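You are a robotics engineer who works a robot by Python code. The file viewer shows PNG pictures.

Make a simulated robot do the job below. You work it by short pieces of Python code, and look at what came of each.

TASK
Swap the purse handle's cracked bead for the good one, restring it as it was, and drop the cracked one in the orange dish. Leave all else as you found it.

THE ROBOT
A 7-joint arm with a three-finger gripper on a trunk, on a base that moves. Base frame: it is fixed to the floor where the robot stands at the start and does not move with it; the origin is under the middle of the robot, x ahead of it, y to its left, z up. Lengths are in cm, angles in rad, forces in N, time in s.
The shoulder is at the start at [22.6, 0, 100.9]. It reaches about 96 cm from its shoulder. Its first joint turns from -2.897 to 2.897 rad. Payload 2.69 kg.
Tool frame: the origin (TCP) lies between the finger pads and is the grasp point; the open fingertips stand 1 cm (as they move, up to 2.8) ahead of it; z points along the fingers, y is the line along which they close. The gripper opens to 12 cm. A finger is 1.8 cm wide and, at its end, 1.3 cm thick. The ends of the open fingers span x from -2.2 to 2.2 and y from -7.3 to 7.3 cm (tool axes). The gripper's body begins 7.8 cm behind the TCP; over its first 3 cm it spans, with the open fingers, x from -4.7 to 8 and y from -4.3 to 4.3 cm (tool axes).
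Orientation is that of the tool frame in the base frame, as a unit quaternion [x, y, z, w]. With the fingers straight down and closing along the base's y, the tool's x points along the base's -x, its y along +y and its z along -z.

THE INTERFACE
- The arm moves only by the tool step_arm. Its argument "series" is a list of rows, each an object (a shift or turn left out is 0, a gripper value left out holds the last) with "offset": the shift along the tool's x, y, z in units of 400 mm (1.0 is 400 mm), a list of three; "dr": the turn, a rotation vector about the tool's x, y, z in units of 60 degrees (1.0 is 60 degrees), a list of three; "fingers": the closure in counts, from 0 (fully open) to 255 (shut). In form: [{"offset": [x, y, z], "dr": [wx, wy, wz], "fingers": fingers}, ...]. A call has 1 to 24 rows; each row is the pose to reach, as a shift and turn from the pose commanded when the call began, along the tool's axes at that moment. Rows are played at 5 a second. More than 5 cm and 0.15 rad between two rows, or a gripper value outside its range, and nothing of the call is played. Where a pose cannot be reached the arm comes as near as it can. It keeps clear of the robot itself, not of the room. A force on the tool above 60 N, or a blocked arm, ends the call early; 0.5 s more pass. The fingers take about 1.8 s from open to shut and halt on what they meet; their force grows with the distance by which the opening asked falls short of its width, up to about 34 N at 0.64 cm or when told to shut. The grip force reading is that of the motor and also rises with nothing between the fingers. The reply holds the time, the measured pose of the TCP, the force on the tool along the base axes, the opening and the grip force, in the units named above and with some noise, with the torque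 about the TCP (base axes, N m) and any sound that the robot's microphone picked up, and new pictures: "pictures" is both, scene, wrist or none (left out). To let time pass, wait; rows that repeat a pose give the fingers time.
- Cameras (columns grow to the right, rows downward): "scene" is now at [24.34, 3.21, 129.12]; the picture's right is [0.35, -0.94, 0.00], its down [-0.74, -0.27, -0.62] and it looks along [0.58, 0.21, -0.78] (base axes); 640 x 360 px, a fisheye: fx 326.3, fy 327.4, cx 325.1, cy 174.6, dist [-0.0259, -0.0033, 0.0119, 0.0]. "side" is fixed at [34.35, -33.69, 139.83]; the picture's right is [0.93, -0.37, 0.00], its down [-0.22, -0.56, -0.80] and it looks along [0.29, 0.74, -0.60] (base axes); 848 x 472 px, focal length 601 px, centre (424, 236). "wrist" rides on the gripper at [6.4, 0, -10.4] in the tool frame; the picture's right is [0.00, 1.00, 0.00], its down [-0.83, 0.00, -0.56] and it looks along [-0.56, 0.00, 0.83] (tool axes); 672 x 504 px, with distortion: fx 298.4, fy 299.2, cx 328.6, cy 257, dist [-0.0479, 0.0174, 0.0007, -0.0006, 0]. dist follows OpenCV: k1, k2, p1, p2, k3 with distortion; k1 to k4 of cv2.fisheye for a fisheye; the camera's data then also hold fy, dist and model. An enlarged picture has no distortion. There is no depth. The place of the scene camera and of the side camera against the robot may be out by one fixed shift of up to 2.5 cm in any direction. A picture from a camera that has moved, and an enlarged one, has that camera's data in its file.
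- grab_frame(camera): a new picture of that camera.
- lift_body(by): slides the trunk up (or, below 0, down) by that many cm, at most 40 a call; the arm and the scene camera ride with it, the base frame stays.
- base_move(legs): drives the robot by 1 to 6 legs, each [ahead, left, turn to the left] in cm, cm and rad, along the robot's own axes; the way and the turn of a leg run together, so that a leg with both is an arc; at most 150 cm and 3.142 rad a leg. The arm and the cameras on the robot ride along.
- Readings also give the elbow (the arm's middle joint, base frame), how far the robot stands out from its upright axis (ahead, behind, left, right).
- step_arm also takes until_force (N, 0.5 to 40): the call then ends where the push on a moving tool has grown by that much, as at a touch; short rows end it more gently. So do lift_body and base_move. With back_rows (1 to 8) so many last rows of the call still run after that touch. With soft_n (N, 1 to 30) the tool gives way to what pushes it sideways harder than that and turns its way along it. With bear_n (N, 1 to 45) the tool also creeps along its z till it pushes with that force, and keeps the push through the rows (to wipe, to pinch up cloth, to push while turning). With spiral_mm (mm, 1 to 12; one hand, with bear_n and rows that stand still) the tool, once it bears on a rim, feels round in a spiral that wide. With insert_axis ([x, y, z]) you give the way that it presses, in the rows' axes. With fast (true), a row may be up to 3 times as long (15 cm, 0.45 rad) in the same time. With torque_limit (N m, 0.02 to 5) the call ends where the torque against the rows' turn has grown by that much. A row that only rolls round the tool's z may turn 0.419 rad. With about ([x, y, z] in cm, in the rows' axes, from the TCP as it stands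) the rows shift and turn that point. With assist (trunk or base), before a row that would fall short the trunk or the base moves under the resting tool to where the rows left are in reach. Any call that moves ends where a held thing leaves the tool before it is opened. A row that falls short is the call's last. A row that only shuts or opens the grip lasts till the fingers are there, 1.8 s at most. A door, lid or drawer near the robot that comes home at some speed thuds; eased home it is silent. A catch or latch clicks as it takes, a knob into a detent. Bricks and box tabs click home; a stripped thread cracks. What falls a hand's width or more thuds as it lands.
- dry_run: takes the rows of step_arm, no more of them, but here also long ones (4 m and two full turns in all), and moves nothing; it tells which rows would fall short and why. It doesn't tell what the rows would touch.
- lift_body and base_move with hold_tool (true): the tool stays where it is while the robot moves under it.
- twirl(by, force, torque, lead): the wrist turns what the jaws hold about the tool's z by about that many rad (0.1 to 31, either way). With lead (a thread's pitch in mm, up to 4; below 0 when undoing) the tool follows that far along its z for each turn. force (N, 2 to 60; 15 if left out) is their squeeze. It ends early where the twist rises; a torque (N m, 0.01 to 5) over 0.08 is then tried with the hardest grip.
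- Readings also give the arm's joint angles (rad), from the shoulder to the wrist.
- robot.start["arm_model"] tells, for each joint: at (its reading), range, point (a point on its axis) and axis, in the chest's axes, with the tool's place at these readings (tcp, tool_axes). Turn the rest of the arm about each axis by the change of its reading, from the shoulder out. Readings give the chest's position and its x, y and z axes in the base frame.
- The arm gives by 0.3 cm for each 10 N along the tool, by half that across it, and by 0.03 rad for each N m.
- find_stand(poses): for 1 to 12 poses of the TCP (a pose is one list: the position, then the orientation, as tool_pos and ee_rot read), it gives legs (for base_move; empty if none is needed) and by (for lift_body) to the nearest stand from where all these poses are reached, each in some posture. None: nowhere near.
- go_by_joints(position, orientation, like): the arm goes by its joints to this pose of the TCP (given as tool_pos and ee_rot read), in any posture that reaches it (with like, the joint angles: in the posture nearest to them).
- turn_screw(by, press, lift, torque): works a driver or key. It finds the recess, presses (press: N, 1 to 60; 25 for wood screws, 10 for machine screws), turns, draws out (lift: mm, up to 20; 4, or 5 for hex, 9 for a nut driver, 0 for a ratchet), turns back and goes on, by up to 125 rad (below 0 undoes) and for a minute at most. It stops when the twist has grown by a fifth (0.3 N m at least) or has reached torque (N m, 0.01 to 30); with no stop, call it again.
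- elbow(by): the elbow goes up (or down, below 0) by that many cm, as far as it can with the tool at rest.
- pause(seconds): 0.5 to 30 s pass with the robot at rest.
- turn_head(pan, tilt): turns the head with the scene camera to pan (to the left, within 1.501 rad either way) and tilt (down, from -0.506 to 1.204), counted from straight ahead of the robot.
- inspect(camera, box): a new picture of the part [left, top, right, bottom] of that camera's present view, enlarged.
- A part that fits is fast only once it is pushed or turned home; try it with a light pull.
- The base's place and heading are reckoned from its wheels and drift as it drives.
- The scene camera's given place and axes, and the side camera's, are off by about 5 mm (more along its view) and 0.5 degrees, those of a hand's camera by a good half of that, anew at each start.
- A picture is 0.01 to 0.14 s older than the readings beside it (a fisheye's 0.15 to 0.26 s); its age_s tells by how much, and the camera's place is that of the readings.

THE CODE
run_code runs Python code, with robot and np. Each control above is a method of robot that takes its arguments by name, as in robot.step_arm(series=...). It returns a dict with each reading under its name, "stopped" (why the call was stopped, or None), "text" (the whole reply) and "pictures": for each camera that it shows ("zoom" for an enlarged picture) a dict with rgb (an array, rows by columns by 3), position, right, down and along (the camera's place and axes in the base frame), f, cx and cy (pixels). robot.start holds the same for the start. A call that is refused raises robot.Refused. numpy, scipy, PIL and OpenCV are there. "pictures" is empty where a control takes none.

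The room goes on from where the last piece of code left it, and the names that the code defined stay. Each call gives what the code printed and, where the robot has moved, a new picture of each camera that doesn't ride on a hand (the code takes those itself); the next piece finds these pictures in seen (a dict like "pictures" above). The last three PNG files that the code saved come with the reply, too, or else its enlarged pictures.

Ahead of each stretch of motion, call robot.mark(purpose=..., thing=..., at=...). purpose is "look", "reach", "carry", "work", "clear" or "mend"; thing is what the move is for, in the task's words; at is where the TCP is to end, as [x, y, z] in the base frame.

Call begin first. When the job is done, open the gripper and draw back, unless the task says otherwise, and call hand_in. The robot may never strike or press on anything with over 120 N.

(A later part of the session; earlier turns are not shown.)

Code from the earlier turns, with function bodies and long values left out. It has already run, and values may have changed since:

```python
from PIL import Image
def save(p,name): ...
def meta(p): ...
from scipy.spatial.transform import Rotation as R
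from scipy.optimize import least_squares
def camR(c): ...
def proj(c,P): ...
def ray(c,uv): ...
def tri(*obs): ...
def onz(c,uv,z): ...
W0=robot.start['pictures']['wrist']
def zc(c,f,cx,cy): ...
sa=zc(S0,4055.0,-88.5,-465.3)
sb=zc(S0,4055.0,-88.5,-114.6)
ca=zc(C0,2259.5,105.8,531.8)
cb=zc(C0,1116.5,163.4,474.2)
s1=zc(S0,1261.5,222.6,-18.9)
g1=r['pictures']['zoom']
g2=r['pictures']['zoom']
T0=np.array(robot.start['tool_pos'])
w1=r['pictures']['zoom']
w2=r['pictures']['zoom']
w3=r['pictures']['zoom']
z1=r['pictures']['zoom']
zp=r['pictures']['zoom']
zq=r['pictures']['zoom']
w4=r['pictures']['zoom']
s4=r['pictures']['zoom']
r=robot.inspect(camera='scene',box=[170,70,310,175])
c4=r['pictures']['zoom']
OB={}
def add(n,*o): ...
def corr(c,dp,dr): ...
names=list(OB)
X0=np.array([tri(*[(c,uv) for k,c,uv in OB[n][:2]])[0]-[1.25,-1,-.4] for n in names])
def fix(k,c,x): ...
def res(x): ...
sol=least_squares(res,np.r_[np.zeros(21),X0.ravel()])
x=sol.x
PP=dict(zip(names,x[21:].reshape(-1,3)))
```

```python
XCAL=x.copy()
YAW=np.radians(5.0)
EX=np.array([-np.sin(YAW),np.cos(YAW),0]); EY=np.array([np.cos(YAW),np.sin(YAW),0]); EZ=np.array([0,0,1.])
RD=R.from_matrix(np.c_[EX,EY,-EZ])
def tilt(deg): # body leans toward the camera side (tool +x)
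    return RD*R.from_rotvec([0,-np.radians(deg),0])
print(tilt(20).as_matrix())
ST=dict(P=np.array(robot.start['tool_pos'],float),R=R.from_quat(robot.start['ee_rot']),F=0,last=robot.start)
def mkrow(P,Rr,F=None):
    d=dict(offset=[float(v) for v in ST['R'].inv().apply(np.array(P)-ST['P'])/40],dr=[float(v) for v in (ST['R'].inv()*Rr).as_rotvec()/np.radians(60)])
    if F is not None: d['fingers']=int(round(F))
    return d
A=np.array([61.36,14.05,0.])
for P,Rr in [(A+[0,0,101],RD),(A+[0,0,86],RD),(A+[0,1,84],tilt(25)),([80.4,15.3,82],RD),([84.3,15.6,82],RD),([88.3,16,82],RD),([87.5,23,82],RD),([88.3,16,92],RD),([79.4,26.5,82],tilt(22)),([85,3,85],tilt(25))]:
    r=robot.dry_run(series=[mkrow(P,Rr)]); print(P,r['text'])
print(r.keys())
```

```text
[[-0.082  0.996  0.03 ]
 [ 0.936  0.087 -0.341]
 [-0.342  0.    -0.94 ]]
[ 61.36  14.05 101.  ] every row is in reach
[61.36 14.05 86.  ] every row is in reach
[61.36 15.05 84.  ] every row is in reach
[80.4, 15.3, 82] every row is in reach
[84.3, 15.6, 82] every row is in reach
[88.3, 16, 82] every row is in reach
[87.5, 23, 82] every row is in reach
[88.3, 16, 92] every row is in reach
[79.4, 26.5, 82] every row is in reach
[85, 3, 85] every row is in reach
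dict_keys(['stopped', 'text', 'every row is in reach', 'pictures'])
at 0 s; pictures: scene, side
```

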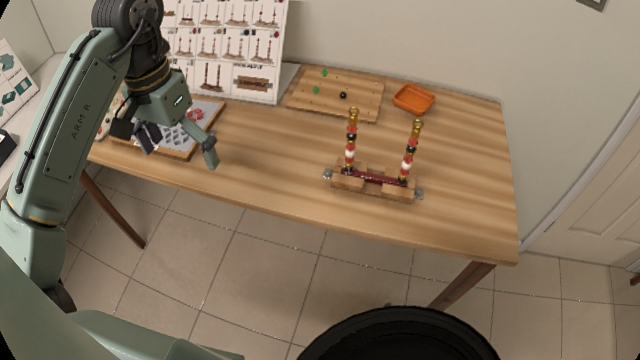

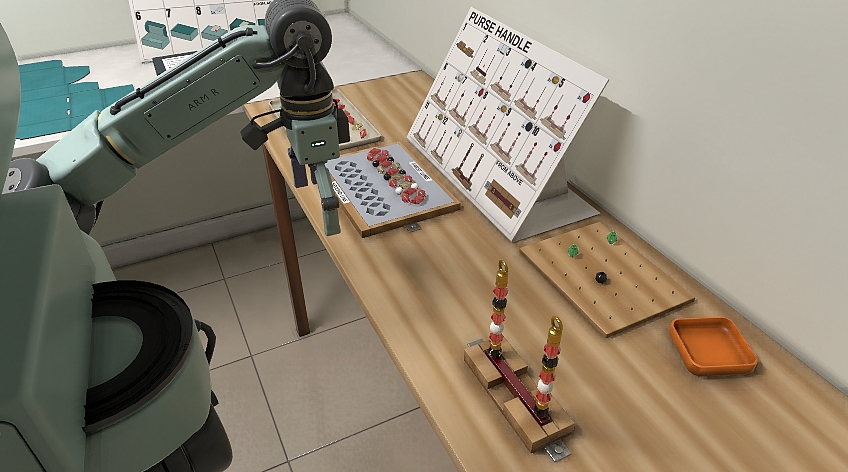

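```python
from scipy.spatial.transform import Slerp
LOG=[]
def rd(r,tag=''):
    Rm=R.from_quat(r['ee_rot']); e=(ST['R'].inv()*Rm).as_rotvec()
    print(tag,'t',r['t'],'pos',r['tool_pos'],'err',np.array(r['tool_pos'])-ST['P'],'rerr',e,'F',r['force'],'T',r['torque'],'open',r['opening'],'gf',r['gripper_force'],'stop',r['stopped'])
    ks=set(r)-set(robot.start)-{'pictures'}
    if ks: print('   ',{k:r[k] for k in ks})
def play(poses,tag='',**kw):
    rows=[mkrow(*p) for p in poses]
    r=robot.step_arm(series=rows,**kw)
    if r['stopped'] is None: ST['P']=np.array(poses[-1][0],float); ST['R']=poses[-1][1]
    else: ST['P']=np.array(r['tool_pos'],float); ST['R']=R.from_quat(r['ee_rot'])
    if len(poses[-1])>2 and poses[-1][2] is not None: ST['F']=poses[-1][2]
    ST['last']=r; LOG.append((tag,ST['P'].copy(),ST['R'],{k:v for k,v in r.items() if k!='pictures'})); rd(r,tag); return r
def curve(pts,rad=3.0):
    pts=[np.array(p,float) for p in pts]; out=[pts[0]]
    for i in range(1,len(pts)-1):
        a,b,c=pts[i-1:i+2]; la=np.linalg.norm(b-a); lc=np.linalg.norm(c-b)
        ra=min(rad,la*(1 if i==1 else .5)); rc=min(rad,lc*(1 if i==len(pts)-2 else .5))
        p0=b+(a-b)/la*ra; p1=b+(c-b)/lc*rc
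        out+=[(1-t)**2*p0+2*t*(1-t)*b+t*t*p1 for t in np.linspace(0,1,12)]
    out.append(pts[-1]); return np.array(out)
def plan(pts,Rend=None,F=None,v=3.0,rad=3.0,rw=(0,1),fw=(0,1),n=None):
    C=curve([ST['P']]+list(pts),rad); s=np.r_[0,np.cumsum(np.linalg.norm(np.diff(C,axis=0),axis=1))]; L=s[-1]
    Rend=ST['R'] if Rend is None else Rend; rv=(ST['R'].inv()*Rend).as_rotvec()
    if n is None: n=int(min(24,max(2,np.ceil(1.4*L/v),np.ceil(1.45*np.linalg.norm(rv)/(rw[1]-rw[0])/.14))))
    out=[]
    for i in range(1,n+1):
        t=i/n; u=.2*t+.8*(3*t*t-2*t**3); P=np.array([np.interp(u*L,s,C[:,k]) for k in range(3)])
        w=np.clip((u-rw[0])/(rw[1]-rw[0]),0,1); g=np.clip((u-fw[0])/(fw[1]-fw[0]),0,1)
        out.append((P,ST['R']*R.from_rotvec(rv*w),None if F is None else ST['F']+(F-ST['F'])*g))
    return out
def go(pts,Rend=None,F=None,tag='',v=3.0,rad=3.0,rw=(0,1),fw=(0,1),n=None,hold=0,**kw):
    p=plan(pts,Rend,F,v,rad,rw,fw,n); return play(p+[p[-1]]*hold,tag,**kw)
PICS={}
def wpic(name,box=None):
    p=(robot.grab_frame(camera='wrist')['pictures']['wrist'] if box is None else robot.inspect(camera='wrist',box=box)['pictures']['zoom'])
    p['tP']=np.array(ST['last']['tool_pos']); p['tR']=R.from_quat(ST['last']['ee_rot']); p['cP']=ST['P'].copy(); p['cR']=ST['R']; PICS[name]=p; return p
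robot.mark(purpose='reach',thing="the purse handle's ring cap",at=[61.36,14.05,96.4])
r=go([[59.5,19.5,102.5]],RD,F=175,tag='in1',v=3,fw=(0,.8))
print(r['text'])
p=wpic('in1'); save(p,'a.png')
print(p['tR'].inv().apply(p['position']-p['tP']), p['tR'].inv().apply(camR(p)))
```

```text
in1 t 3.7 pos [59.64, 19.57, 102.4] err [ 0.14  0.07 -0.1 ] rerr [ 0.004  0.002 -0.002] F [1.2, 0.5, 0.5] T [-0.01, 0.02, -0.01] open 3.85 gf 0.2 stop None
    {"joints allow a turn about the tool's z of": [2.094, -0.524]}
t: 3.7
tool_pos: [59.64, 19.57, 102.4]
ee_rot: [0.675, 0.738, -0.001, -0.002]
force: [1.2, 0.5, 0.5]
torque: [-0.01, 0.02, -0.01]
opening: 3.85
gripper_force: 0.2
joint angles: [-1.484, 1.883, 1.127, 1.857, -2.018, -1.887, 0.967]
elbow: [28.69, 33.31, 113.52]
joints allow a turn about the tool's z of: [2.094, -0.524]
trunk travel left (down, up): [-58.6, 2.7]
robot x, y, heading: [0.26, -0.18, -0.0]
stands out: [64.7, 30.6, 40.6, 30.6]
chest position: [12.52, 0.03, 101.02]
chest axes: [[1.0, 0.0, 0.0], [0.0, 1.0, 0.0001], [0.0, -0.0001, 1.0]]
head pan, tilt: [0.353, 0.902]
[  6.255  -0.088 -10.41 ] [[ 0.003  1.     0.001]
 [-0.831  0.003 -0.556]
 [-0.556  0.001  0.831]]
at 4 s; pictures: scene, side, a.png
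```

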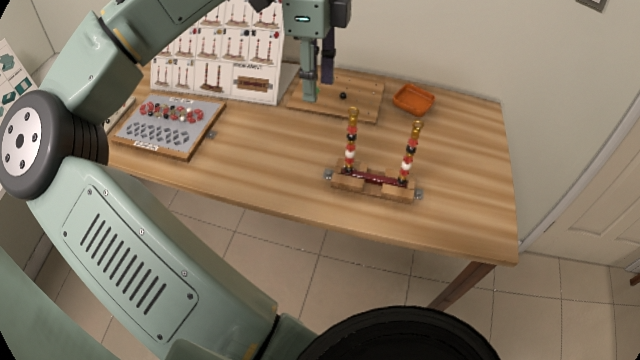

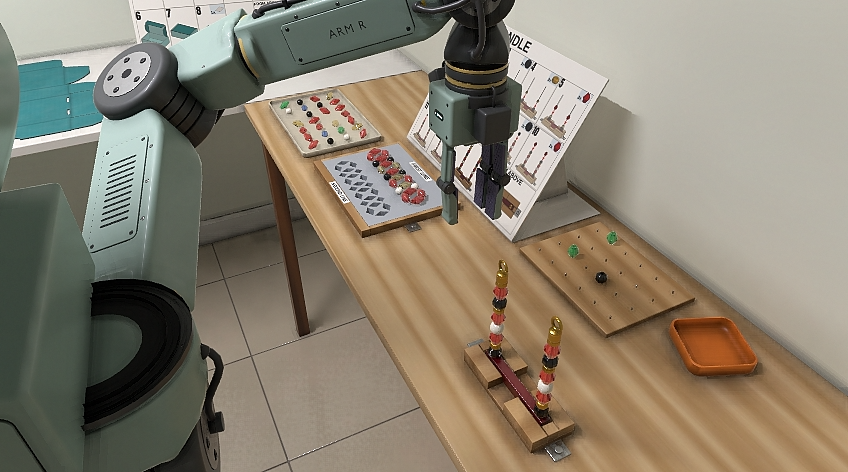

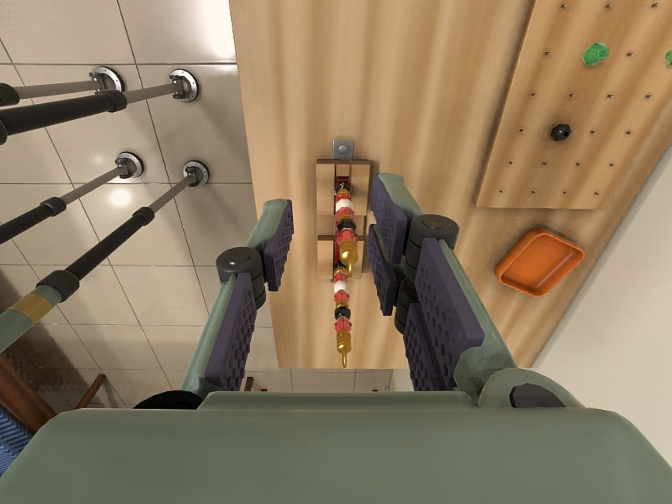

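```python
for i in range(4):
    r=robot.pause(seconds=0.5); p=robot.grab_frame(camera='wrist')['pictures']['wrist']; print(r['tool_pos'],r['ee_rot'],r['force'],r['opening'],r['joint angles'],r['chest position'],p['position'],p['right'],p['along'])
print(repr(p['position']),repr(p['right']))
r=robot.inspect(camera='side',box=[400,50,560,230]); g3=r['pictures']['zoom']; print(meta(g3)); save(g3,'a.png')
r=robot.inspect(camera='scene',box=[260,0,370,110]); g4=r['pictures']['zoom']; print(meta(g4)); save(g4,'b.png')
p=wpic('in1z',[240,125,450,385]); print(meta(p)); save(p,'c.png')
```

```text
[59.62, 19.58, 102.36] [0.675, 0.738, -0.001, -0.001] [-0.6, -0.2, -0.4] 3.85 [-1.484, 1.881, 1.127, 1.859, -2.018, -1.885, 0.965] [12.52, 0.03, 101.02] [ 59.    25.79 112.78] [ 0.996  0.093 -0.004] [ 0.048 -0.552 -0.832]
[59.62, 19.57, 102.36] [0.675, 0.738, -0.001, -0.001] [-0.2, -0.2, 0.6] 3.85 [-1.484, 1.881, 1.127, 1.859, -2.018, -1.885, 0.965] [12.52, 0.03, 101.02] [ 59.    25.79 112.78] [ 0.996  0.093 -0.004] [ 0.048 -0.552 -0.832]
[59.62, 19.57, 102.36] [0.675, 0.738, -0.001, -0.001] [0.0, 0.0, -0.8] 3.85 [-1.484, 1.881, 1.127, 1.859, -2.018, -1.885, 0.965] [12.52, 0.03, 101.02] [ 59.    25.79 112.78] [ 0.996  0.093 -0.004] [ 0.048 -0.552 -0.832]
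[59.62, 19.57, 102.36] [0.675, 0.738, -0.001, -0.001] [0.3, 0.4, 0.1] 3.85 [-1.484, 1.881, 1.127, 1.859, -2.018, -1.885, 0.965] [12.52, 0.03, 101.02] [ 59.    25.79 112.78] [ 0.996  0.093 -0.004] [ 0.048 -0.552 -0.832]
array([ 59.  ,  25.79, 112.78]) array([ 0.996,  0.093, -0.004])
{'position': array([ 34.35, -33.69, 139.83]), 'right': array([ 0.93 , -0.368,  0.   ]), 'down': array([-0.222, -0.56 , -0.798]), 'along': array([ 0.294,  0.742, -0.602]), 'f': 1576.9, 'cx': 277.2, 'cy': 487.7, 'age_s': 0.086}
{'position': array([ 24.34,   3.21, 129.26]), 'right': array([ 0.345, -0.939,  0.   ]), 'down': array([-0.736, -0.271, -0.62 ]), 'along': array([ 0.582,  0.214, -0.785]), 'f': 1577.7, 'cx': 376.2, 'cy': 955.6, 'age_s': 0.207}
{'position': array([ 59.  ,  25.79, 112.78]), 'right': array([ 0.996,  0.093, -0.004]), 'down': array([ 0.08 , -0.828,  0.554]), 'along': array([ 0.048, -0.552, -0.832]), 'f': 572.6, 'cx': 303.5, 'cy': 256.9, 'age_s': 0.053, 'tP': array([ 59.64,  19.57, 102.4 ]), 'tR': Rotation.from_matrix(array([[-0.089,  0.996, -0.004],
                            [ 0.996,  0.089,  0.001],
                            [ 0.002, -0.004, -1.   ]])), 'cP': array([ 59.5,  19.5, 102.5]), 'cR': Rotation.from_matrix(array([[-0.087,  0.996, -0.   ],
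                            [ 0.996,  0.087,  0.   ],
                            [ 0.   , -0.   , -1.   ]]))}
at 6 s; pictures: scene, side, a.png, b.png, c.png
```

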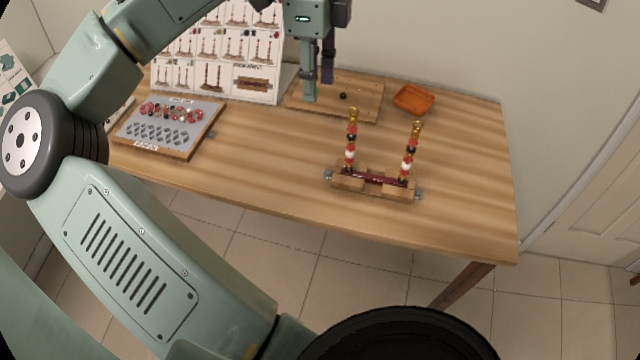

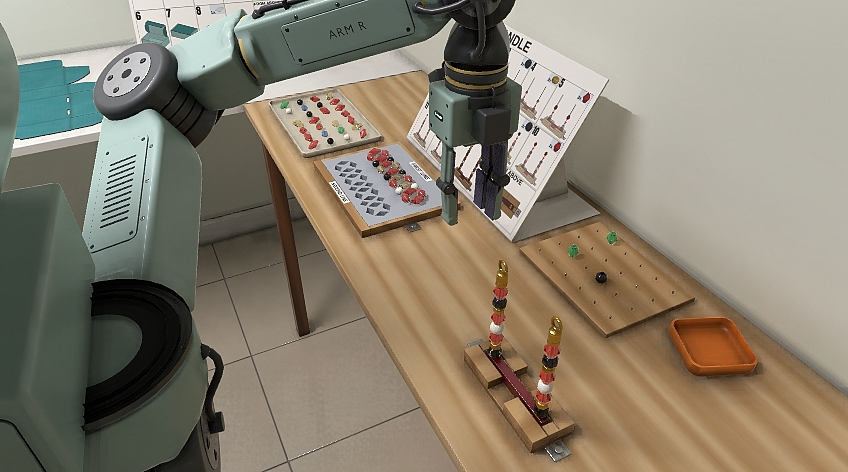

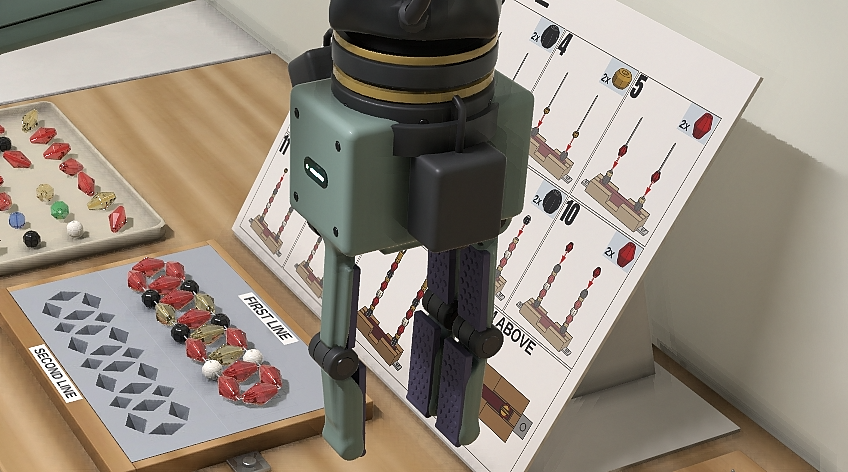

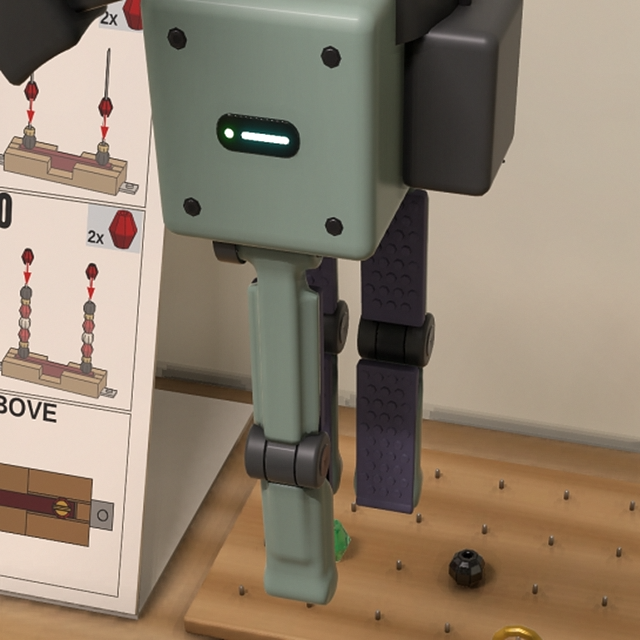

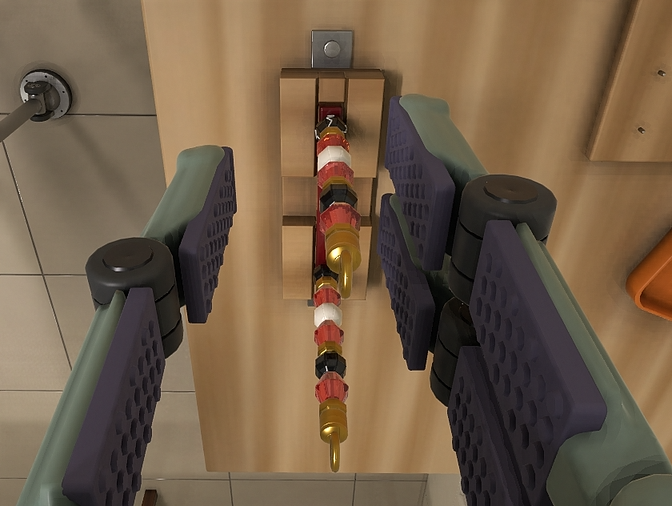

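```python
ST['last']=r0=robot.pause(seconds=0.5)
tP=np.array(r0['tool_pos']); tR=R.from_quat(r0['ee_rot'])
G3=fix('S',g3,XCAL); G4=fix('C',g4,XCAL)
for n,a,b in [('s1',(297,112),(177,38)),('s2',(337,147),(331,56)),('s3',(296,197),(192,206)),('s4',(334,232),(334,226)),('box',(432,252),(487,195)),('thumb',(347,458),(325,603)),('body',(350,255),(365,260)),('padA',(437,428),(356,507)),('padB',(457,445),(413,512))]:
    P,e=tri((G3,a),(G4,b)); print(n,tR.inv().apply(P-tP),e)
Wz=fix('W',PICS['in1z'],XCAL)
for n in ['ring','red3','blk','white','crk','ringB','whiteB']: print(n,proj(Wz,PP[n]))
def T2B(q,P=None,Rr=None): return (tP if P is None else P)+(tR if Rr is None else Rr).apply(q)
for q in [(0.9,-1.925,2.7),(-0.9,-1.925,2.7),(2.2,1.925,2.7),(.4,1.925,2.7),(-.4,1.925,2.7),(-2.2,1.925,2.7)]: print(q,proj(Wz,T2B(q)),proj(G3,T2B(q)),proj(G4,T2B(q)))
p=wpic('in1a',[245,190,325,300]); print({k:p[k] for k in('f','cx','cy')}); save(p,'a.png')
p=wpic('in1b',[315,135,415,285]); print({k:p[k] for k in('f','cx','cy')}); save(p,'b.png')
p=wpic('in1c',[480,20,660,220]); print({k:p[k] for k in('f','cx','cy')}); save(p,'c.png')
```

```text
s1 [  1.864  -4.304 -12.457] [0.019, 0.019]
s2 [ -1.496  -4.349 -12.443] [0.026, 0.026]
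s3 [ 1.852 -4.322 -8.901] [0.022, 0.022]
s4 [-1.503 -4.396 -8.933] [0.023, 0.023]
box [-4.376 -1.735 -8.777] [0.007, 0.007]
thumb [-0.588 -2.99   2.863] [0.003, 0.003]
body [-2.094 -4.002 -8.081] [0.019, 0.019]
padA [-0.138  1.875  3.069] [0.004, 0.004]
padB [-1.96   1.782  2.827] [0.009, 0.009]
ring [[343.254 261.373]]
red3 [[337.885 209.881]]
blk [[336.198 190.588]]
white [[332.198 152.336]]
crk [[329.305 122.298]]
ringB [[334.25 441.4 ]]
whiteB [[326.412 309.622]]
(0.9, -1.925, 2.7) [[231.868 136.875]] [[352.14 431.35]] [[286.161 567.059]]
(-0.9, -1.925, 2.7) [[236.561 202.65 ]] [[371.932 452.405]] [[345.559 577.531]]
(2.2, 1.925, 2.7) [[395.98   83.451]] [[411.999 395.436]] [[283.009 483.442]]
(0.4, 1.925, 2.7) [[389.281 156.356]] [[432.234 415.161]] [[339.295 492.865]]
(-0.4, 1.925, 2.7) [[386.6   185.543]] [[441.464 424.159]] [[364.529 497.089]]
(-2.2, 1.925, 2.7) [[381.126 245.115]] [[462.788 444.946]] [[421.806 506.678]]
{'f': 1367.8, 'cx': 536.9, 'cy': 308.2}
{'f': 997.2, 'cx': 212.5, 'cy': 411.7}
{'f': 725.8, 'cx': -197.0, 'cy': 596.5}
at 6 s; pictures: scene, side, a.png, b.png, c.png
```

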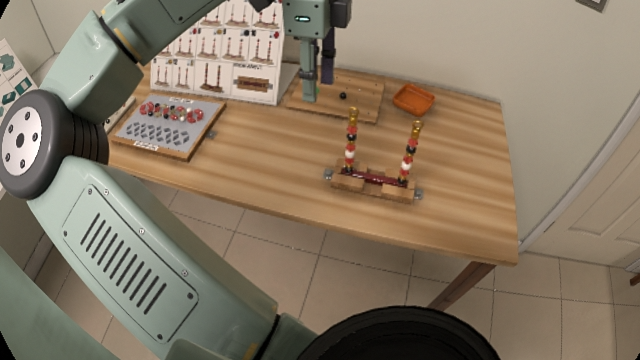

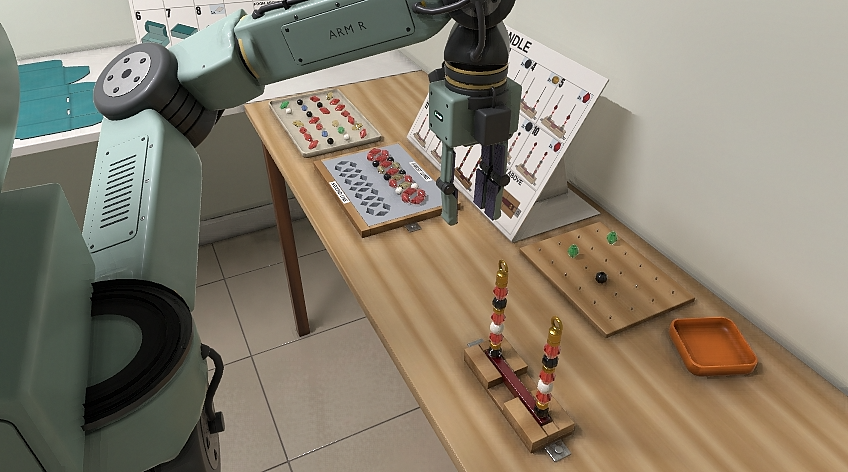

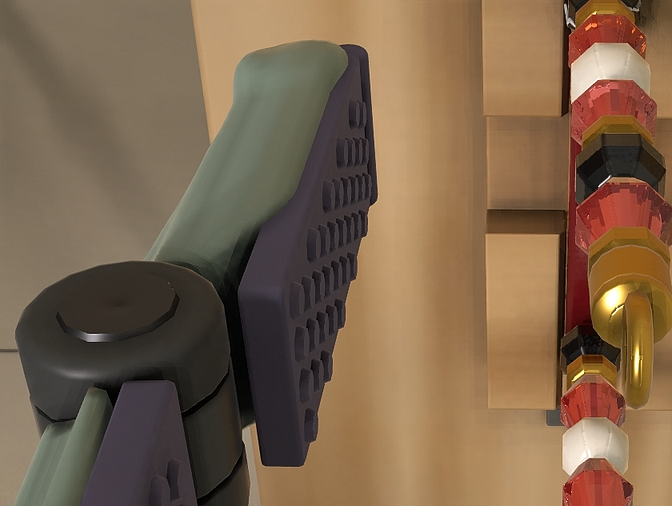

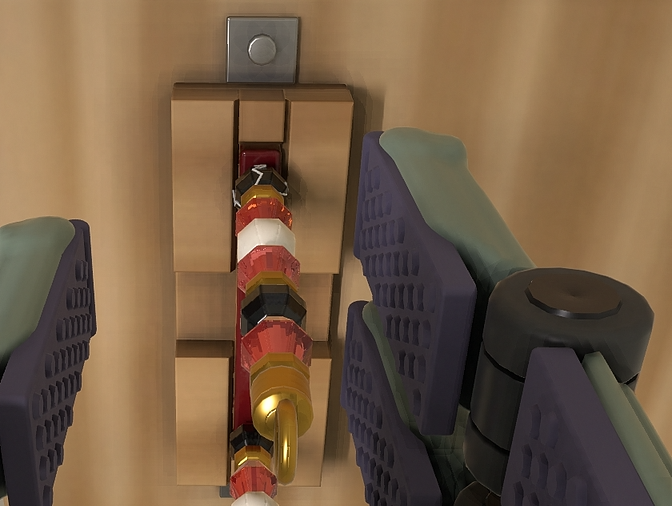

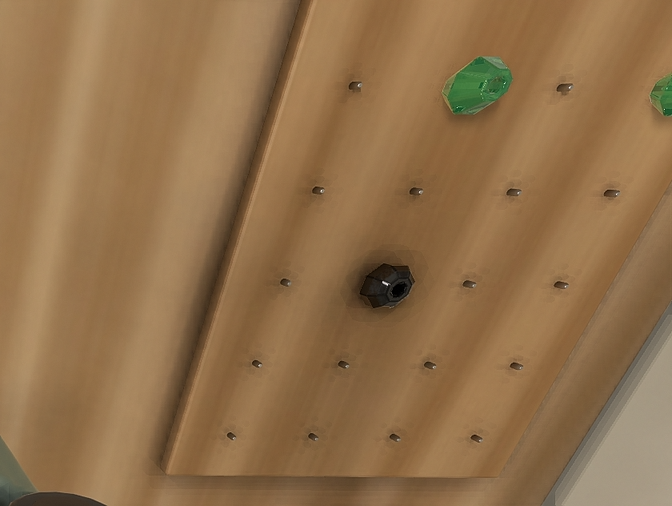

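```python
def pegc(p,uv,rad=9):
    im=p['rgb'].astype(float); u,v=int(round(uv[0])),int(round(uv[1]))
    w=im[v-rad:v+rad+1,u-rad:u+rad+1]; q=(w[...,0]-w[...,2])/(w.sum(-1)+1)
    bg=np.median(q); m=np.clip((bg-q)/bg-0.22,0,0.4)
    yy,xx=np.mgrid[-rad:rad+1,-rad:rad+1]
    if m.sum()<0.5: return None
    return np.array([u+(m*xx).sum()/m.sum(),v+(m*yy).sum()/m.sum()])
pegS={(0,5):(168,132),(0,4):(216,177),(0,3):(266,225),(0,2):(320,276),(0,1):(376,329),(0,0):(435,386),(1,5):(243,106),(1,3):(344,198),(1,1):(456,298),(1,0):(516,353),(2,5):(316,81),(2,4):(366,125),(2,3):(419,170),(2,2):(475,218),(2,1):(533,268),(2,0):(595,321),(3,5):(387,58),(3,3):(492,144),(3,2):(548,190),(3,1):(608,239),(3,0):(671,290)}
pegC={(0,5):(109,370),(0,4):(185,384),(0,3):(263,399),(0,2):(341,413),(0,0):(503,442),(1,5):(136,316),(1,3):(287,342),(1,1):(441,369),(1,0):(520,383),(2,5):(163,263),(2,4):(236,276),(2,3):(309,289),(2,2):(384,301),(2,1):(460,314),(2,0):(536,327),(3,5):(188,215),(3,3):(331,238),(3,2):(403,250),(3,1):(477,262),(3,0):(551,275)}
pegW={(0,4):(355,86),(0,3):(318,190),(0,2):(286,282),(0,1):(257,363),(0,0):(232,436),(1,3):(416,191),(1,1):(344,364),(1,0):(313,436),(2,4):(565,88),(2,3):(514,192),(2,2):(470,284),(2,1):(430,365),(2,0):(394,437),(3,3):(612,193),(3,2):(561,284),(3,1):(516,366),(3,0):(476,437)}
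POSE={'0':(np.array(robot.start['tool_pos']),R.from_quat(robot.start['ee_rot']),W0),'1':(tP,tR,PICS['in1'])}
PEGOB=[]
for k,p,D in(('S',zq,pegS),('C',zp,pegC),('W1',PICS['in1c'],pegW)):
    for ij,uv in D.items(): PEGOB.append((ij,k,p,pegc(p,uv)))
for ij,uv in(((0,5),(98,438)),((0,4),(21,442))): PEGOB.append((ij,'W0',w4,pegc(w4,uv)))
OB2={n:[(('W0' if k=='W' else k),c,uv) for k,c,uv in o] for n,o in OB.items() if not n.startswith('p') and not n in('s1','s2','s3','s4')}
b_=PICS['in1b']; z_=PICS['in1z']
OB2['ring'].append(('W1',b_,(286,440))); OB2['blk'].append(('W1',b_,(274,310))); OB2['white'].append(('W1',b_,(266,246))); OB2['crk'].append(('W1',b_,(261,192)))
OB2['whiteB'].append(('W1',z_,(328,315)));OB2['ringB'].append(('W1',z_,(335,448)))
OB2['boltA']=[('C',ca,(130,517)),('W1',b_,(261,50))]
# points fixed in the tool: (posekey, function of params, obs)
TOB=[]
for (sx,sz),a,b,c,d in(((1,0),(364,79),(334,206),(297,112),(177,38)),((-1,0),(461,62),(409,139),(337,147),(331,56)),((1,1),(377,171),(384,303),(296,197),(192,206)),((-1,1),(472,154),(451,236),(334,232),(334,226))):
    f=(lambda sx,sz:(lambda g:[sx*g[0],g[1],g[2+sz]]))(sx,sz)
    TOB+=[('0',f,'S',g1,a),('0',f,'C',g2,b),('1',f,'S',g3,c),('1',f,'C',g4,d)]
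def ft(xx,sg,half,yy,zi): return lambda g:[xx+sg*(half-g[4]),np.sign(yy)*(abs(yy)+g[7]),g[zi]]
for pk,yy,zi,pa,pb,uvs in(('0',6.01,5,w1,w2,[(507,88),(538,200),(167,55),(139,161),(125,197),(101,281)]),('1',1.925,6,PICS['in1a'],b_,[(367,46),(378,199),(363,133),(354,256),(349,304),(342,404)])):
    for (xx,sg,s,pc),uv in zip(((0,1,-1,pa),(0,-1,-1,pa),(1.3,1,1,pb),(1.3,-1,1,pb),(-1.3,1,1,pb),(-1.3,-1,1,pb)),uvs):
        TOB.append((pk,ft(xx,sg,.9,s*yy,zi),'W'+pk,pc,uv))
NOMW=dict(position=np.array([6.4,0,-10.4]),right=np.array([0,1.,0]),down=np.array([-.8306,0,-.5568]),along=np.array([-.5568,0,.8306]))
def wcam(c,P,Rr,wx):
    m=corr(NOMW,wx[:3],wx[3:6]); c2={k:c[k] for k in('f','fy','cx','cy','dist','model') if k in c}
    c2['position']=P+Rr.apply(m['position']); c2['right'],c2['down'],c2['along']=Rr.apply(camR(m)); return c2
def BA(verbose=True):
    names=list(OB2); pk=list(POSE); n0=21+8+6; n1=n0+6*len(pk)
    def unpack(x):
        ps={k:(POSE[k][0]+x[n0+6*i:n0+6*i+3],R.from_rotvec(x[n0+6*i+3:n0+6*i+6])*POSE[k][1]) for i,k in enumerate(pk)}
        return x[21:29],x[29:35],ps,dict(zip(names,x[n1:].reshape(-1,3)))
    def res(x,det=False):
        g,pg,ps,P=unpack(x); r=[]; D=[]; cache={}
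        def cam(k,c):
            if id(c) not in cache: cache[id(c)]=wcam(c,*ps[k[1:]],x[15:21]) if k[0]=='W' else fix(k,c,x)
            return cache[id(c)]
        for n in names:
            for k,c,uv in OB2[n]: e=proj(cam(k,c),P[n])[0]-uv; r+=list(e/1.5); D.append((n,k,e))
        for ij,k,c,uv in PEGOB: e=proj(cam(k,c),pegpos(ij,pg))[0]-uv; r+=list(e/1.2); D.append((ij,k,e))
        for p,f,k,c,uv in TOB: e=proj(cam(k,c),ps[p][0]+ps[p][1].apply(f(g)))[0]-uv; r+=list(e/2); D.append(('tool'+p,k,e))
        r+=list(x[:3]/1.5)
        for i,s in((3,1),(9,1),(15,.6)): r+=list(x[i:i+3]/(.35*s))+list(x[i+3:i+6]/(.006*s))
        for i in range(len(pk)): r+=list(x[n0+6*i:n0+6*i+3]/.08)+list(x[n0+6*i+3:n0+6*i+6]/.002)
        r+=[(g[5]-1.0)/.05,(g[6]-2.78)/.1]
        return D if det else np.array(r)
    x0=np.r_[XCAL[:21],1.68,-4.33,-12.45,-8.9,.05,1,2.75,0,80.4,15.26,79.3,YAW,3.95,3.42,np.zeros(6*len(pk)),np.concatenate([PP.get(n,np.array([61,18,78.7])) for n in names])]
    s=least_squares(res,x0,loss='soft_l1'); x=s.x; g,pg,ps,P=unpack(x)
    if verbose:
        print('cost',s.cost,'shift',x[:3]); print(x[3:21].reshape(3,6)); print('g',g,'pegs',pg); print('pose err',x[n0:n1].reshape(-1,6))
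        for n in names: print(n,P[n])
        print([(a,b,np.round(e,1).tolist()) for a,b,e in res(x,True) if np.abs(e).max()>1.8])
    return x,g,pg,ps,P
def pegpos(ij,pg):
    a=pg[3]; return np.array(pg[:3])+ij[0]*pg[4]*np.array([np.cos(a),np.sin(a),0])+ij[1]*pg[5]*np.array([-np.sin(a),np.cos(a),0])
XB,GB,PG,PS,PB=BA()
for k in POSE:
    c=wcam(W0,*PS[k],XB[15:21]); gv=POSE[k][2]; print(k,'true-given in cam axes',camR(c)@(c['position']-gv['position']),R.from_matrix(camR(c)@camR(gv).T).as_rotvec())
```

```text
cost 19.643136470570326 shift [-1.038  0.959  0.194]
[[ 0.116 -0.071 -0.422 -0.002  0.003 -0.001]
 [-0.387  0.133  0.188  0.002 -0.001  0.002]
 [-0.198 -0.099 -0.169  0.001 -0.004  0.002]]
g [  1.69   -4.22  -12.644  -9.06   -0.011   0.996   2.813  -0.022] pegs [80.767 14.913 79.4    0.085  3.989  3.484]
pose err [[ 0.041  0.04  -0.025  0.002 -0.001 -0.001]
 [-0.037 -0.043  0.025 -0.     0.001  0.001]]
ring [61.569 13.766 95.361]
red3 [61.564 13.769 91.437]
blk [61.585 13.807 89.641]
red2 [61.55  13.767 87.068]
white [61.563 13.758 85.331]
red1 [61.541 13.756 83.601]
crk [61.58  13.734 80.943]
ringB [62.473  3.502 95.299]
whiteB [62.442  3.435 85.373]
boltB [62.752 -0.521 78.475]
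tbolt [62.729 47.149 78.476]
cardc [76.846 37.842 79.119]
trayc [71.843 49.886 79.568]
boltA [61.192 17.749 78.609]
[('blk', 'W1', [-0.1, 2.8]), ('red1', 'C', [-0.1, -2.0]), ('trayc', 'C', [-3.1, 0.2]), ('tool1', 'S', [0.5, -1.8]), ('tool0', 'W0', [2.0, 0.1]), ('tool0', 'W0', [-1.2, -2.7]), ('tool1', 'W1', [-2.3, 0.6])]
0 true-given in cam axes [-0.117  0.028 -0.215] [ 0.002 -0.003 -0.003]
1 true-given in cam axes [-0.184 -0.219 -0.209] [ 0.004 -0.004  0.   ]
at 6 s; pictures: none, as the robot has not moved
```

```python
A=np.array([61.56,13.77,0.])
r=go([A+[-0.1,0.6,101.8],A+[-.1,-.05,100]],RD,F=195,tag='in2',v=2,hold=1)
p=wpic('in2'); p=wpic('in2z',[270,150,390,330]); print({k:p[k] for k in('f','cx','cy')}); save(p,'a.png')
c=wcam(p,p['tP'],p['tR'],XB[15:21])
for n in ['ring','red3','blk','white','crk','ringB','whiteB','boltA']: print(n,proj(c,PB[n]))
p=wpic('in2c',[470,0,660,180]); print({k:p[k] for k in('f','cx','cy')}); save(p,'b.png')
print(r['chest position'],PICS['in2']['position'])
```

```text
in2 t 7.6 pos [61.37, 13.7, 99.88] err [-0.09 -0.02 -0.12] rerr [ 0.006  0.003 -0.002] F [0.0, 0.4, 0.2] T [-0.01, -0.05, 0.0] open 2.88 gf 0.1 stop None
    {"joints allow a turn about the tool's z of": [2.269, -0.524]}
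{'f': 834.5, 'cx': 331.7, 'cy': 300.9}
ring [[350.646 149.01 ]]
red3 [[347.844  80.659]]
blk [[347.907  55.141]]
white [[345.111  11.155]]
crk [[344.221 -22.715]]
ringB [[343.514 514.78 ]]
whiteB [[340.16  305.077]]
boltA [[ 344.228 -165.682]]
{'f': 802.4, 'cx': -288.5, 'cy': 714.9}
[12.6, 0.02, 100.84] [ 60.96  20.02 110.16]
at 8 s; pictures: scene, side, a.png, b.png
```

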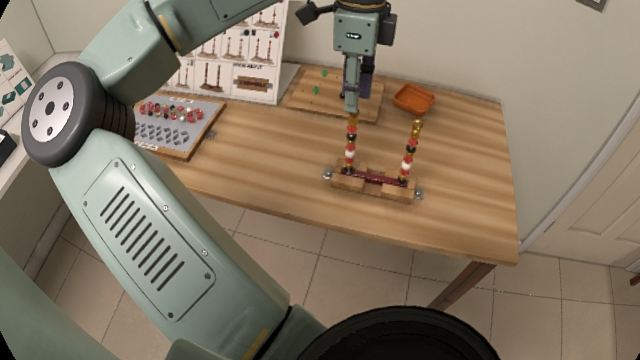

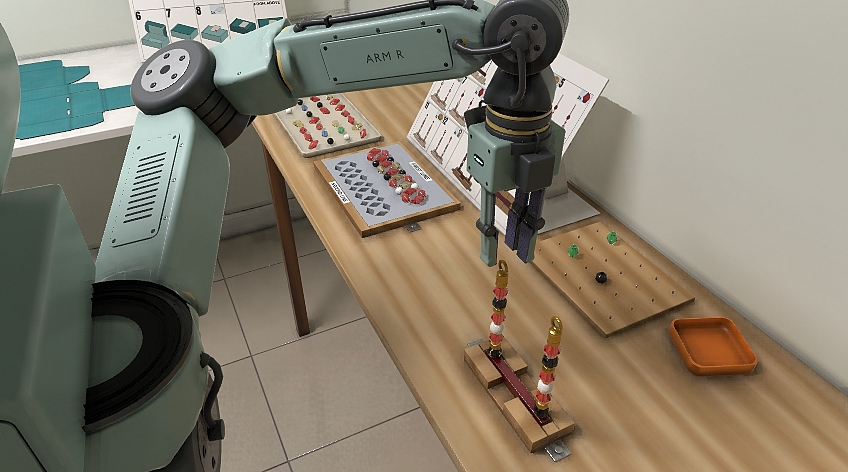

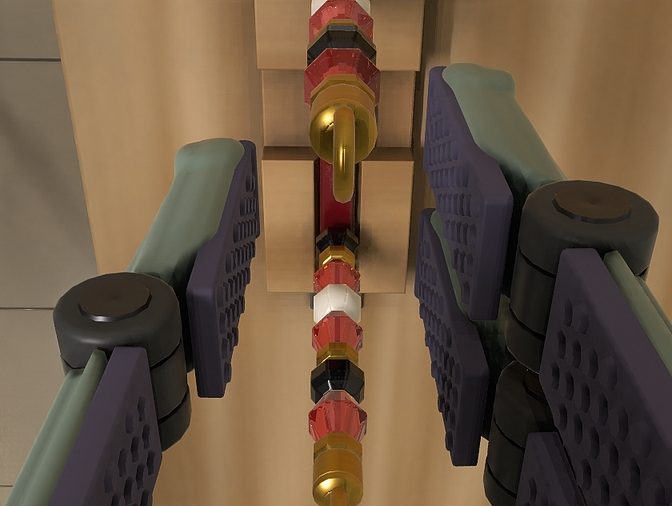

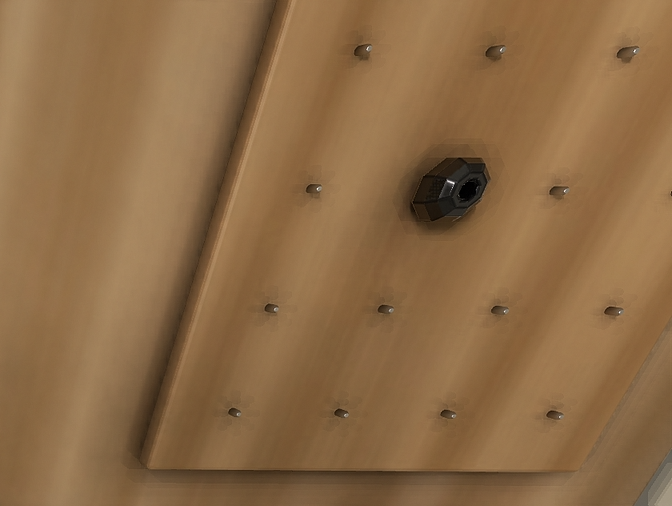

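```python
p2=PICS['in2z']
pp=wpic('in2t',[300,90,370,230]); print({k:pp[k] for k in('f','cx','cy')}); save(pp,'a.png')
POSE['2']=(p2['tP'],p2['tR'],PICS['in2'])
for ij,uv in {(0,3):(364,51),(1,3):(496,52),(2,3):(628,54),(0,2):(314,189),(2,2):(559,191),(0,1):(271,308),(1,1):(386,309),(2,1):(500,310),(3,1):(614,312),(0,0):(234,412),(1,0):(342,413),(2,0):(448,414),(3,0):(555,415)}.items():
    PEGOB.append((ij,'W2',PICS['in2c'],pegc(PICS['in2c'],uv,13)))
OB2['ring'].append(('W2',p2,(344,154))); OB2['whiteB'].append(('W2',p2,(337.5,304)))
for (xx,sg,s),uv in zip(((0,1,-1),(0,-1,-1),(1.3,1,1),(1.3,-1,1),(-1.3,1,1),(-1.3,-1,1)),[(255,142),(260,233),(431,67),(423,170),(421,210),(415,295)]):
    TOB.append(('2',ft(xx,sg,.9,s*1.44,6),'W2',p2,uv))
r=robot.inspect(camera='side',box=[440,110,570,300]); g5=r['pictures']['zoom']; print(meta(g5)); save(g5,'b.png')
r=robot.inspect(camera='scene',box=[300,10,410,140]); g6=r['pictures']['zoom']; print(meta(g6)); save(g6,'c.png')
XB,GB,PG,PS,PB=BA()
for k in POSE:
    c=wcam(W0,*PS[k],XB[15:21]); gv=POSE[k][2]; print(k,'true-given in cam axes',camR(c)@(c['position']-gv['position']),R.from_matrix(camR(c)@camR(gv).T).as_rotvec())
```

```text
{'f': 1060.4, 'cx': 312.6, 'cy': 601.3}
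{'position': array([ 34.35, -33.69, 139.83]), 'right': array([ 0.93 , -0.368,  0.   ]), 'down': array([-0.222, -0.56 , -0.798]), 'along': array([ 0.294,  0.742, -0.602]), 'f': 1493.9, 'cx': 222.8, 'cy': 313.0, 'age_s': 0.097}
{'position': array([ 24.34,   3.21, 129.18]), 'right': array([ 0.345, -0.939,  0.   ]), 'down': array([-0.736, -0.271, -0.62 ]), 'along': array([ 0.582,  0.214, -0.785]), 'f': 1380.1, 'cx': 174.6, 'cy': 786.6, 'age_s': 0.218}
cost 23.910934548056204 shift [-1.062  0.912  0.186]
[[ 0.119 -0.056 -0.384 -0.003  0.003 -0.001]
 [-0.388  0.123  0.167  0.002 -0.     0.001]
 [-0.195 -0.1   -0.21   0.001 -0.004  0.002]]
g [  1.69   -4.22  -12.662  -9.079  -0.012   0.995   2.82   -0.004] pegs [80.679 14.878 79.457  0.085  3.983  3.483]
pose err [[ 0.015  0.022 -0.027  0.003 -0.001 -0.001]
 [-0.084 -0.089  0.026  0.     0.001  0.001]
 [ 0.056  0.041  0.    -0.    -0.    -0.   ]]
ring [61.508 13.724 95.394]
red3 [61.506 13.735 91.469]
blk [61.525 13.775 89.675]
red2 [61.489 13.735 87.108]
white [61.501 13.727 85.372]
red1 [61.479 13.726 83.645]
crk [61.515 13.705 80.991]
ringB [62.409  3.469 95.331]
whiteB [62.383  3.429 85.394]
boltB [62.682 -0.538 78.521]
tbolt [62.67  47.109 78.536]
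cardc [76.771 37.8   79.178]
trayc [71.773 49.834 79.635]
boltA [61.126 17.719 78.659]
[('blk', 'W1', [0.0, 2.9]), ('red1', 'C', [-0.1, -2.1]), ('trayc', 'C', [-3.1, 0.1]), ('tool1', 'S', [0.5, -2.1]), ('tool0', 'W0', [2.1, 0.3]), ('tool0', 'W0', [-1.0, -2.7]), ('tool1', 'W1', [2.3, -0.9]), ('tool2', 'W2', [0.9, 1.9])]
0 true-given in cam axes [-0.135  0.007 -0.269] [ 0.002 -0.002 -0.004]
1 true-given in cam axes [-0.228 -0.184 -0.228] [ 0.004 -0.004  0.   ]
2 true-given in cam axes [-0.232 -0.088 -0.368] [ 0.003 -0.001  0.   ]
at 8 s; pictures: a.png, b.png, c.png
```

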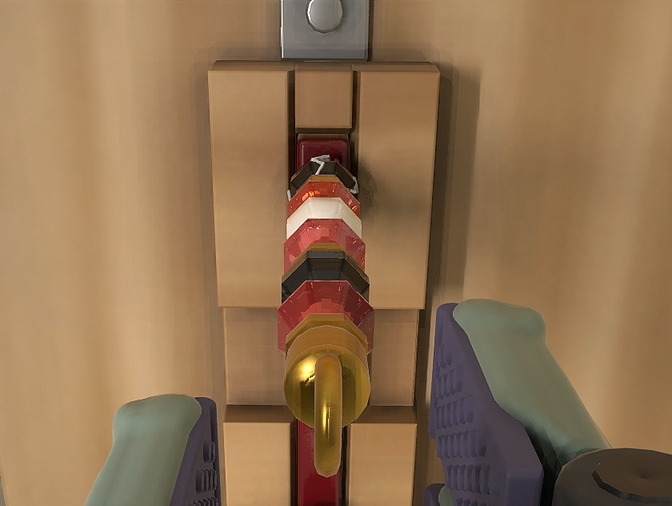

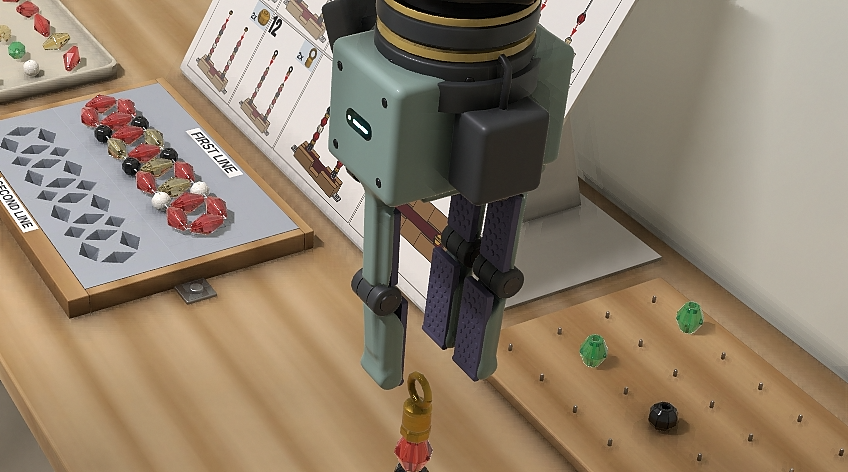

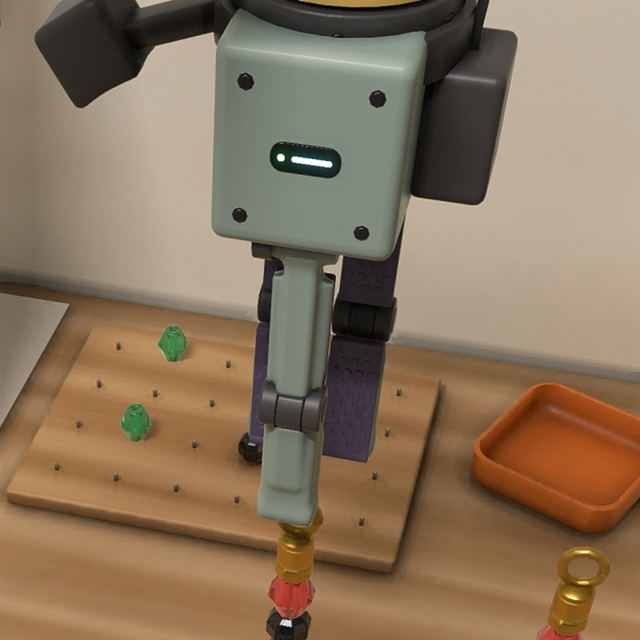

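```python
from PIL import ImageDraw
A=np.array([61.51,13.73,0.])
WX=XB[15:21].copy()
def tcam(p): return wcam(p,np.zeros(3),R.identity(),WX)   # wrist camera in the tool frame
def bcam(p,dp=(0,0,0)): return wcam(p,p['tP']+dp,p['tR'],WX)
def circ(c,r,ax=(EX,EY),n=48): 
    t=np.linspace(0,2*np.pi,n); return np.array(c)+r*(np.outer(np.cos(t),ax[0])+np.outer(np.sin(t),ax[1]))
def overlay(p,cam,curves,name,col=(0,255,255),up=1):
    im=Image.fromarray(p['rgb']); 
    if up!=1: im=im.resize((im.width*up,im.height*up),Image.BICUBIC)
    d=ImageDraw.Draw(im)
    for cv in curves:
        uv=(proj(cam,cv)+.5)*up-.5
        if len(uv)==1: u,v=uv[0]; d.line([u-4,v,u+4,v],fill=col); d.line([u,v-4,u,v+4],fill=col)
        else: d.line([tuple(q) for q in uv],fill=col)
    im.save(name)
r=go([A+[0.02,0,96.35]],RD,tag='cap_at',v=1.5,hold=1)
p=wpic('cap0',[290,170,370,270]); print({k:p[k] for k in('f','cx','cy')})
TX=(np.array([1.,0,0]),np.array([0,1.,0]))
overlay(p,tcam(p),[circ([0,0,2.85],.675,TX),circ([0,0,1.75],.675,TX),circ([0,0,.85],.9,(np.array([1.,0,0]),np.array([0,0,1.])))],'a.png'); save(p,'b.png')
r=robot.inspect(camera='side',box=[470,240,535,305]); save(r['pictures']['zoom'],'c.png')
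```

```text
cap_at t 8.8 pos [61.59, 13.7, 96.34] err [ 0.06 -0.03 -0.01] rerr [ 0.004  0.002 -0.002] F [0.3, -0.3, 0.7] T [0.0, 0.02, -0.01] open 2.88 gf 0.0 stop None
    {"joints allow a turn about the tool's z of": [2.269, -0.873]}
{'f': 1504.7, 'cx': 328.6, 'cy': 439.9}
at 9 s; pictures: scene, side, a.png, b.png, c.png
```

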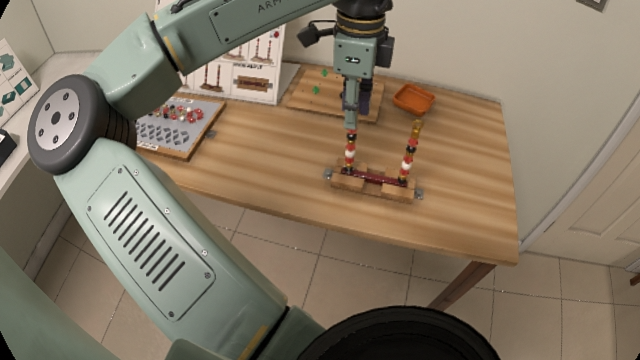

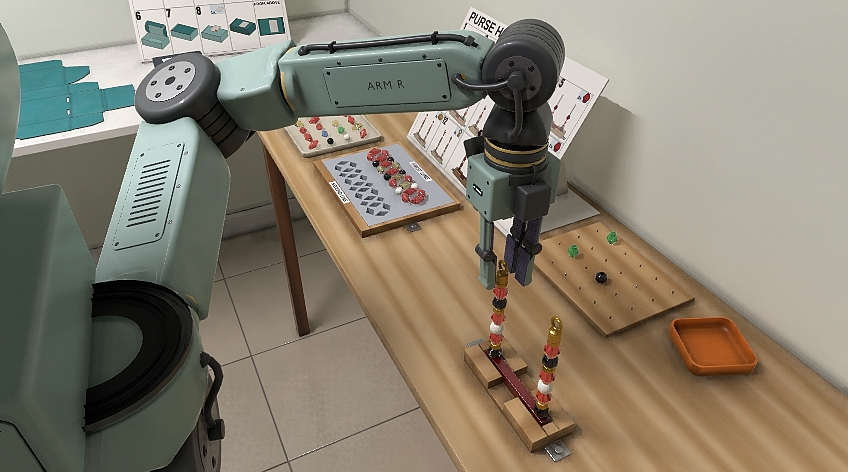

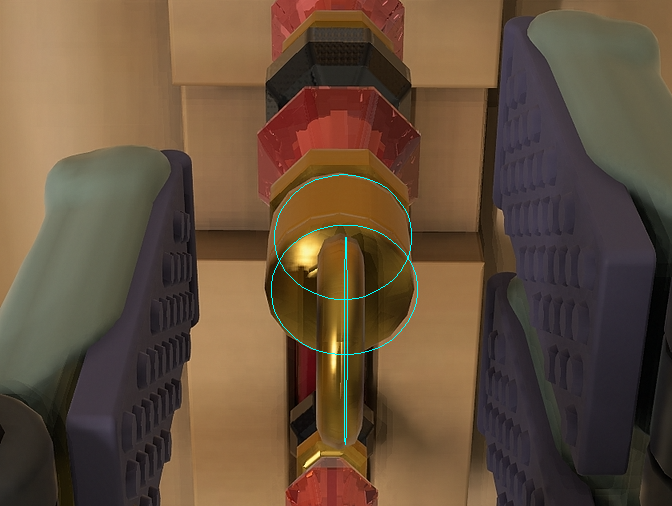

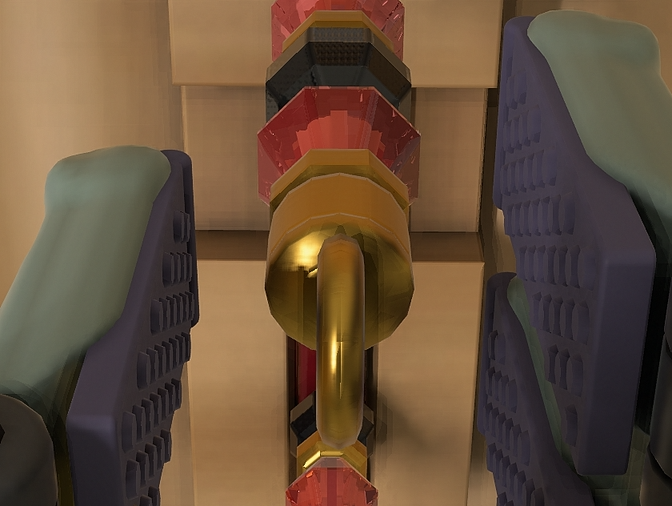

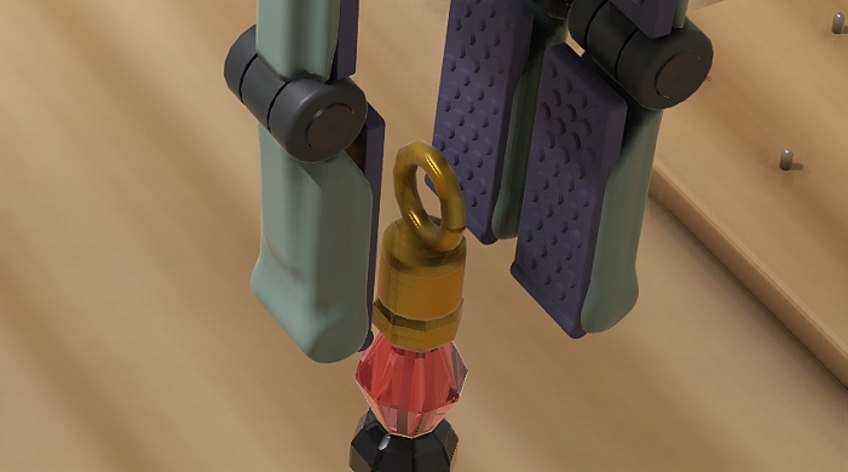

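```python
P=ST['P']-0.1*EY+[0,0,-0.07]
r=play([(P,RD,215),(P,RD,226),(P,RD,234),(P,RD,241),(P,RD,241),(P,RD,241),(P,RD,241)],'cap_grip')
p=wpic('cap1',[290,170,370,270]); overlay(p,tcam(p),[circ([0,0.065,2.85],.675,TX),circ([0,0.065,1.75],.675,TX)],'a.png')
r=robot.inspect(camera='side',box=[470,240,535,305]); save(r['pictures']['zoom'],'b.png')
r=robot.inspect(camera='side',box=[465,305,535,375]); save(r['pictures']['zoom'],'c.png')
```

```text
cap_grip t 10.6 pos [61.53, 13.73, 96.21] err [ 0.1    0.009 -0.07 ] rerr [ 0.004  0.002 -0.002] F [-0.7, -0.8, 0.9] T [0.01, -0.01, 0.01] open 1.27 gf 30.0 stop None
    {'mean force': [0.06, 0.21, 0.01], "joints allow a turn about the tool's z of": [2.269, -0.873]}
at 11 s; pictures: scene, side, a.png, b.png, c.png
```

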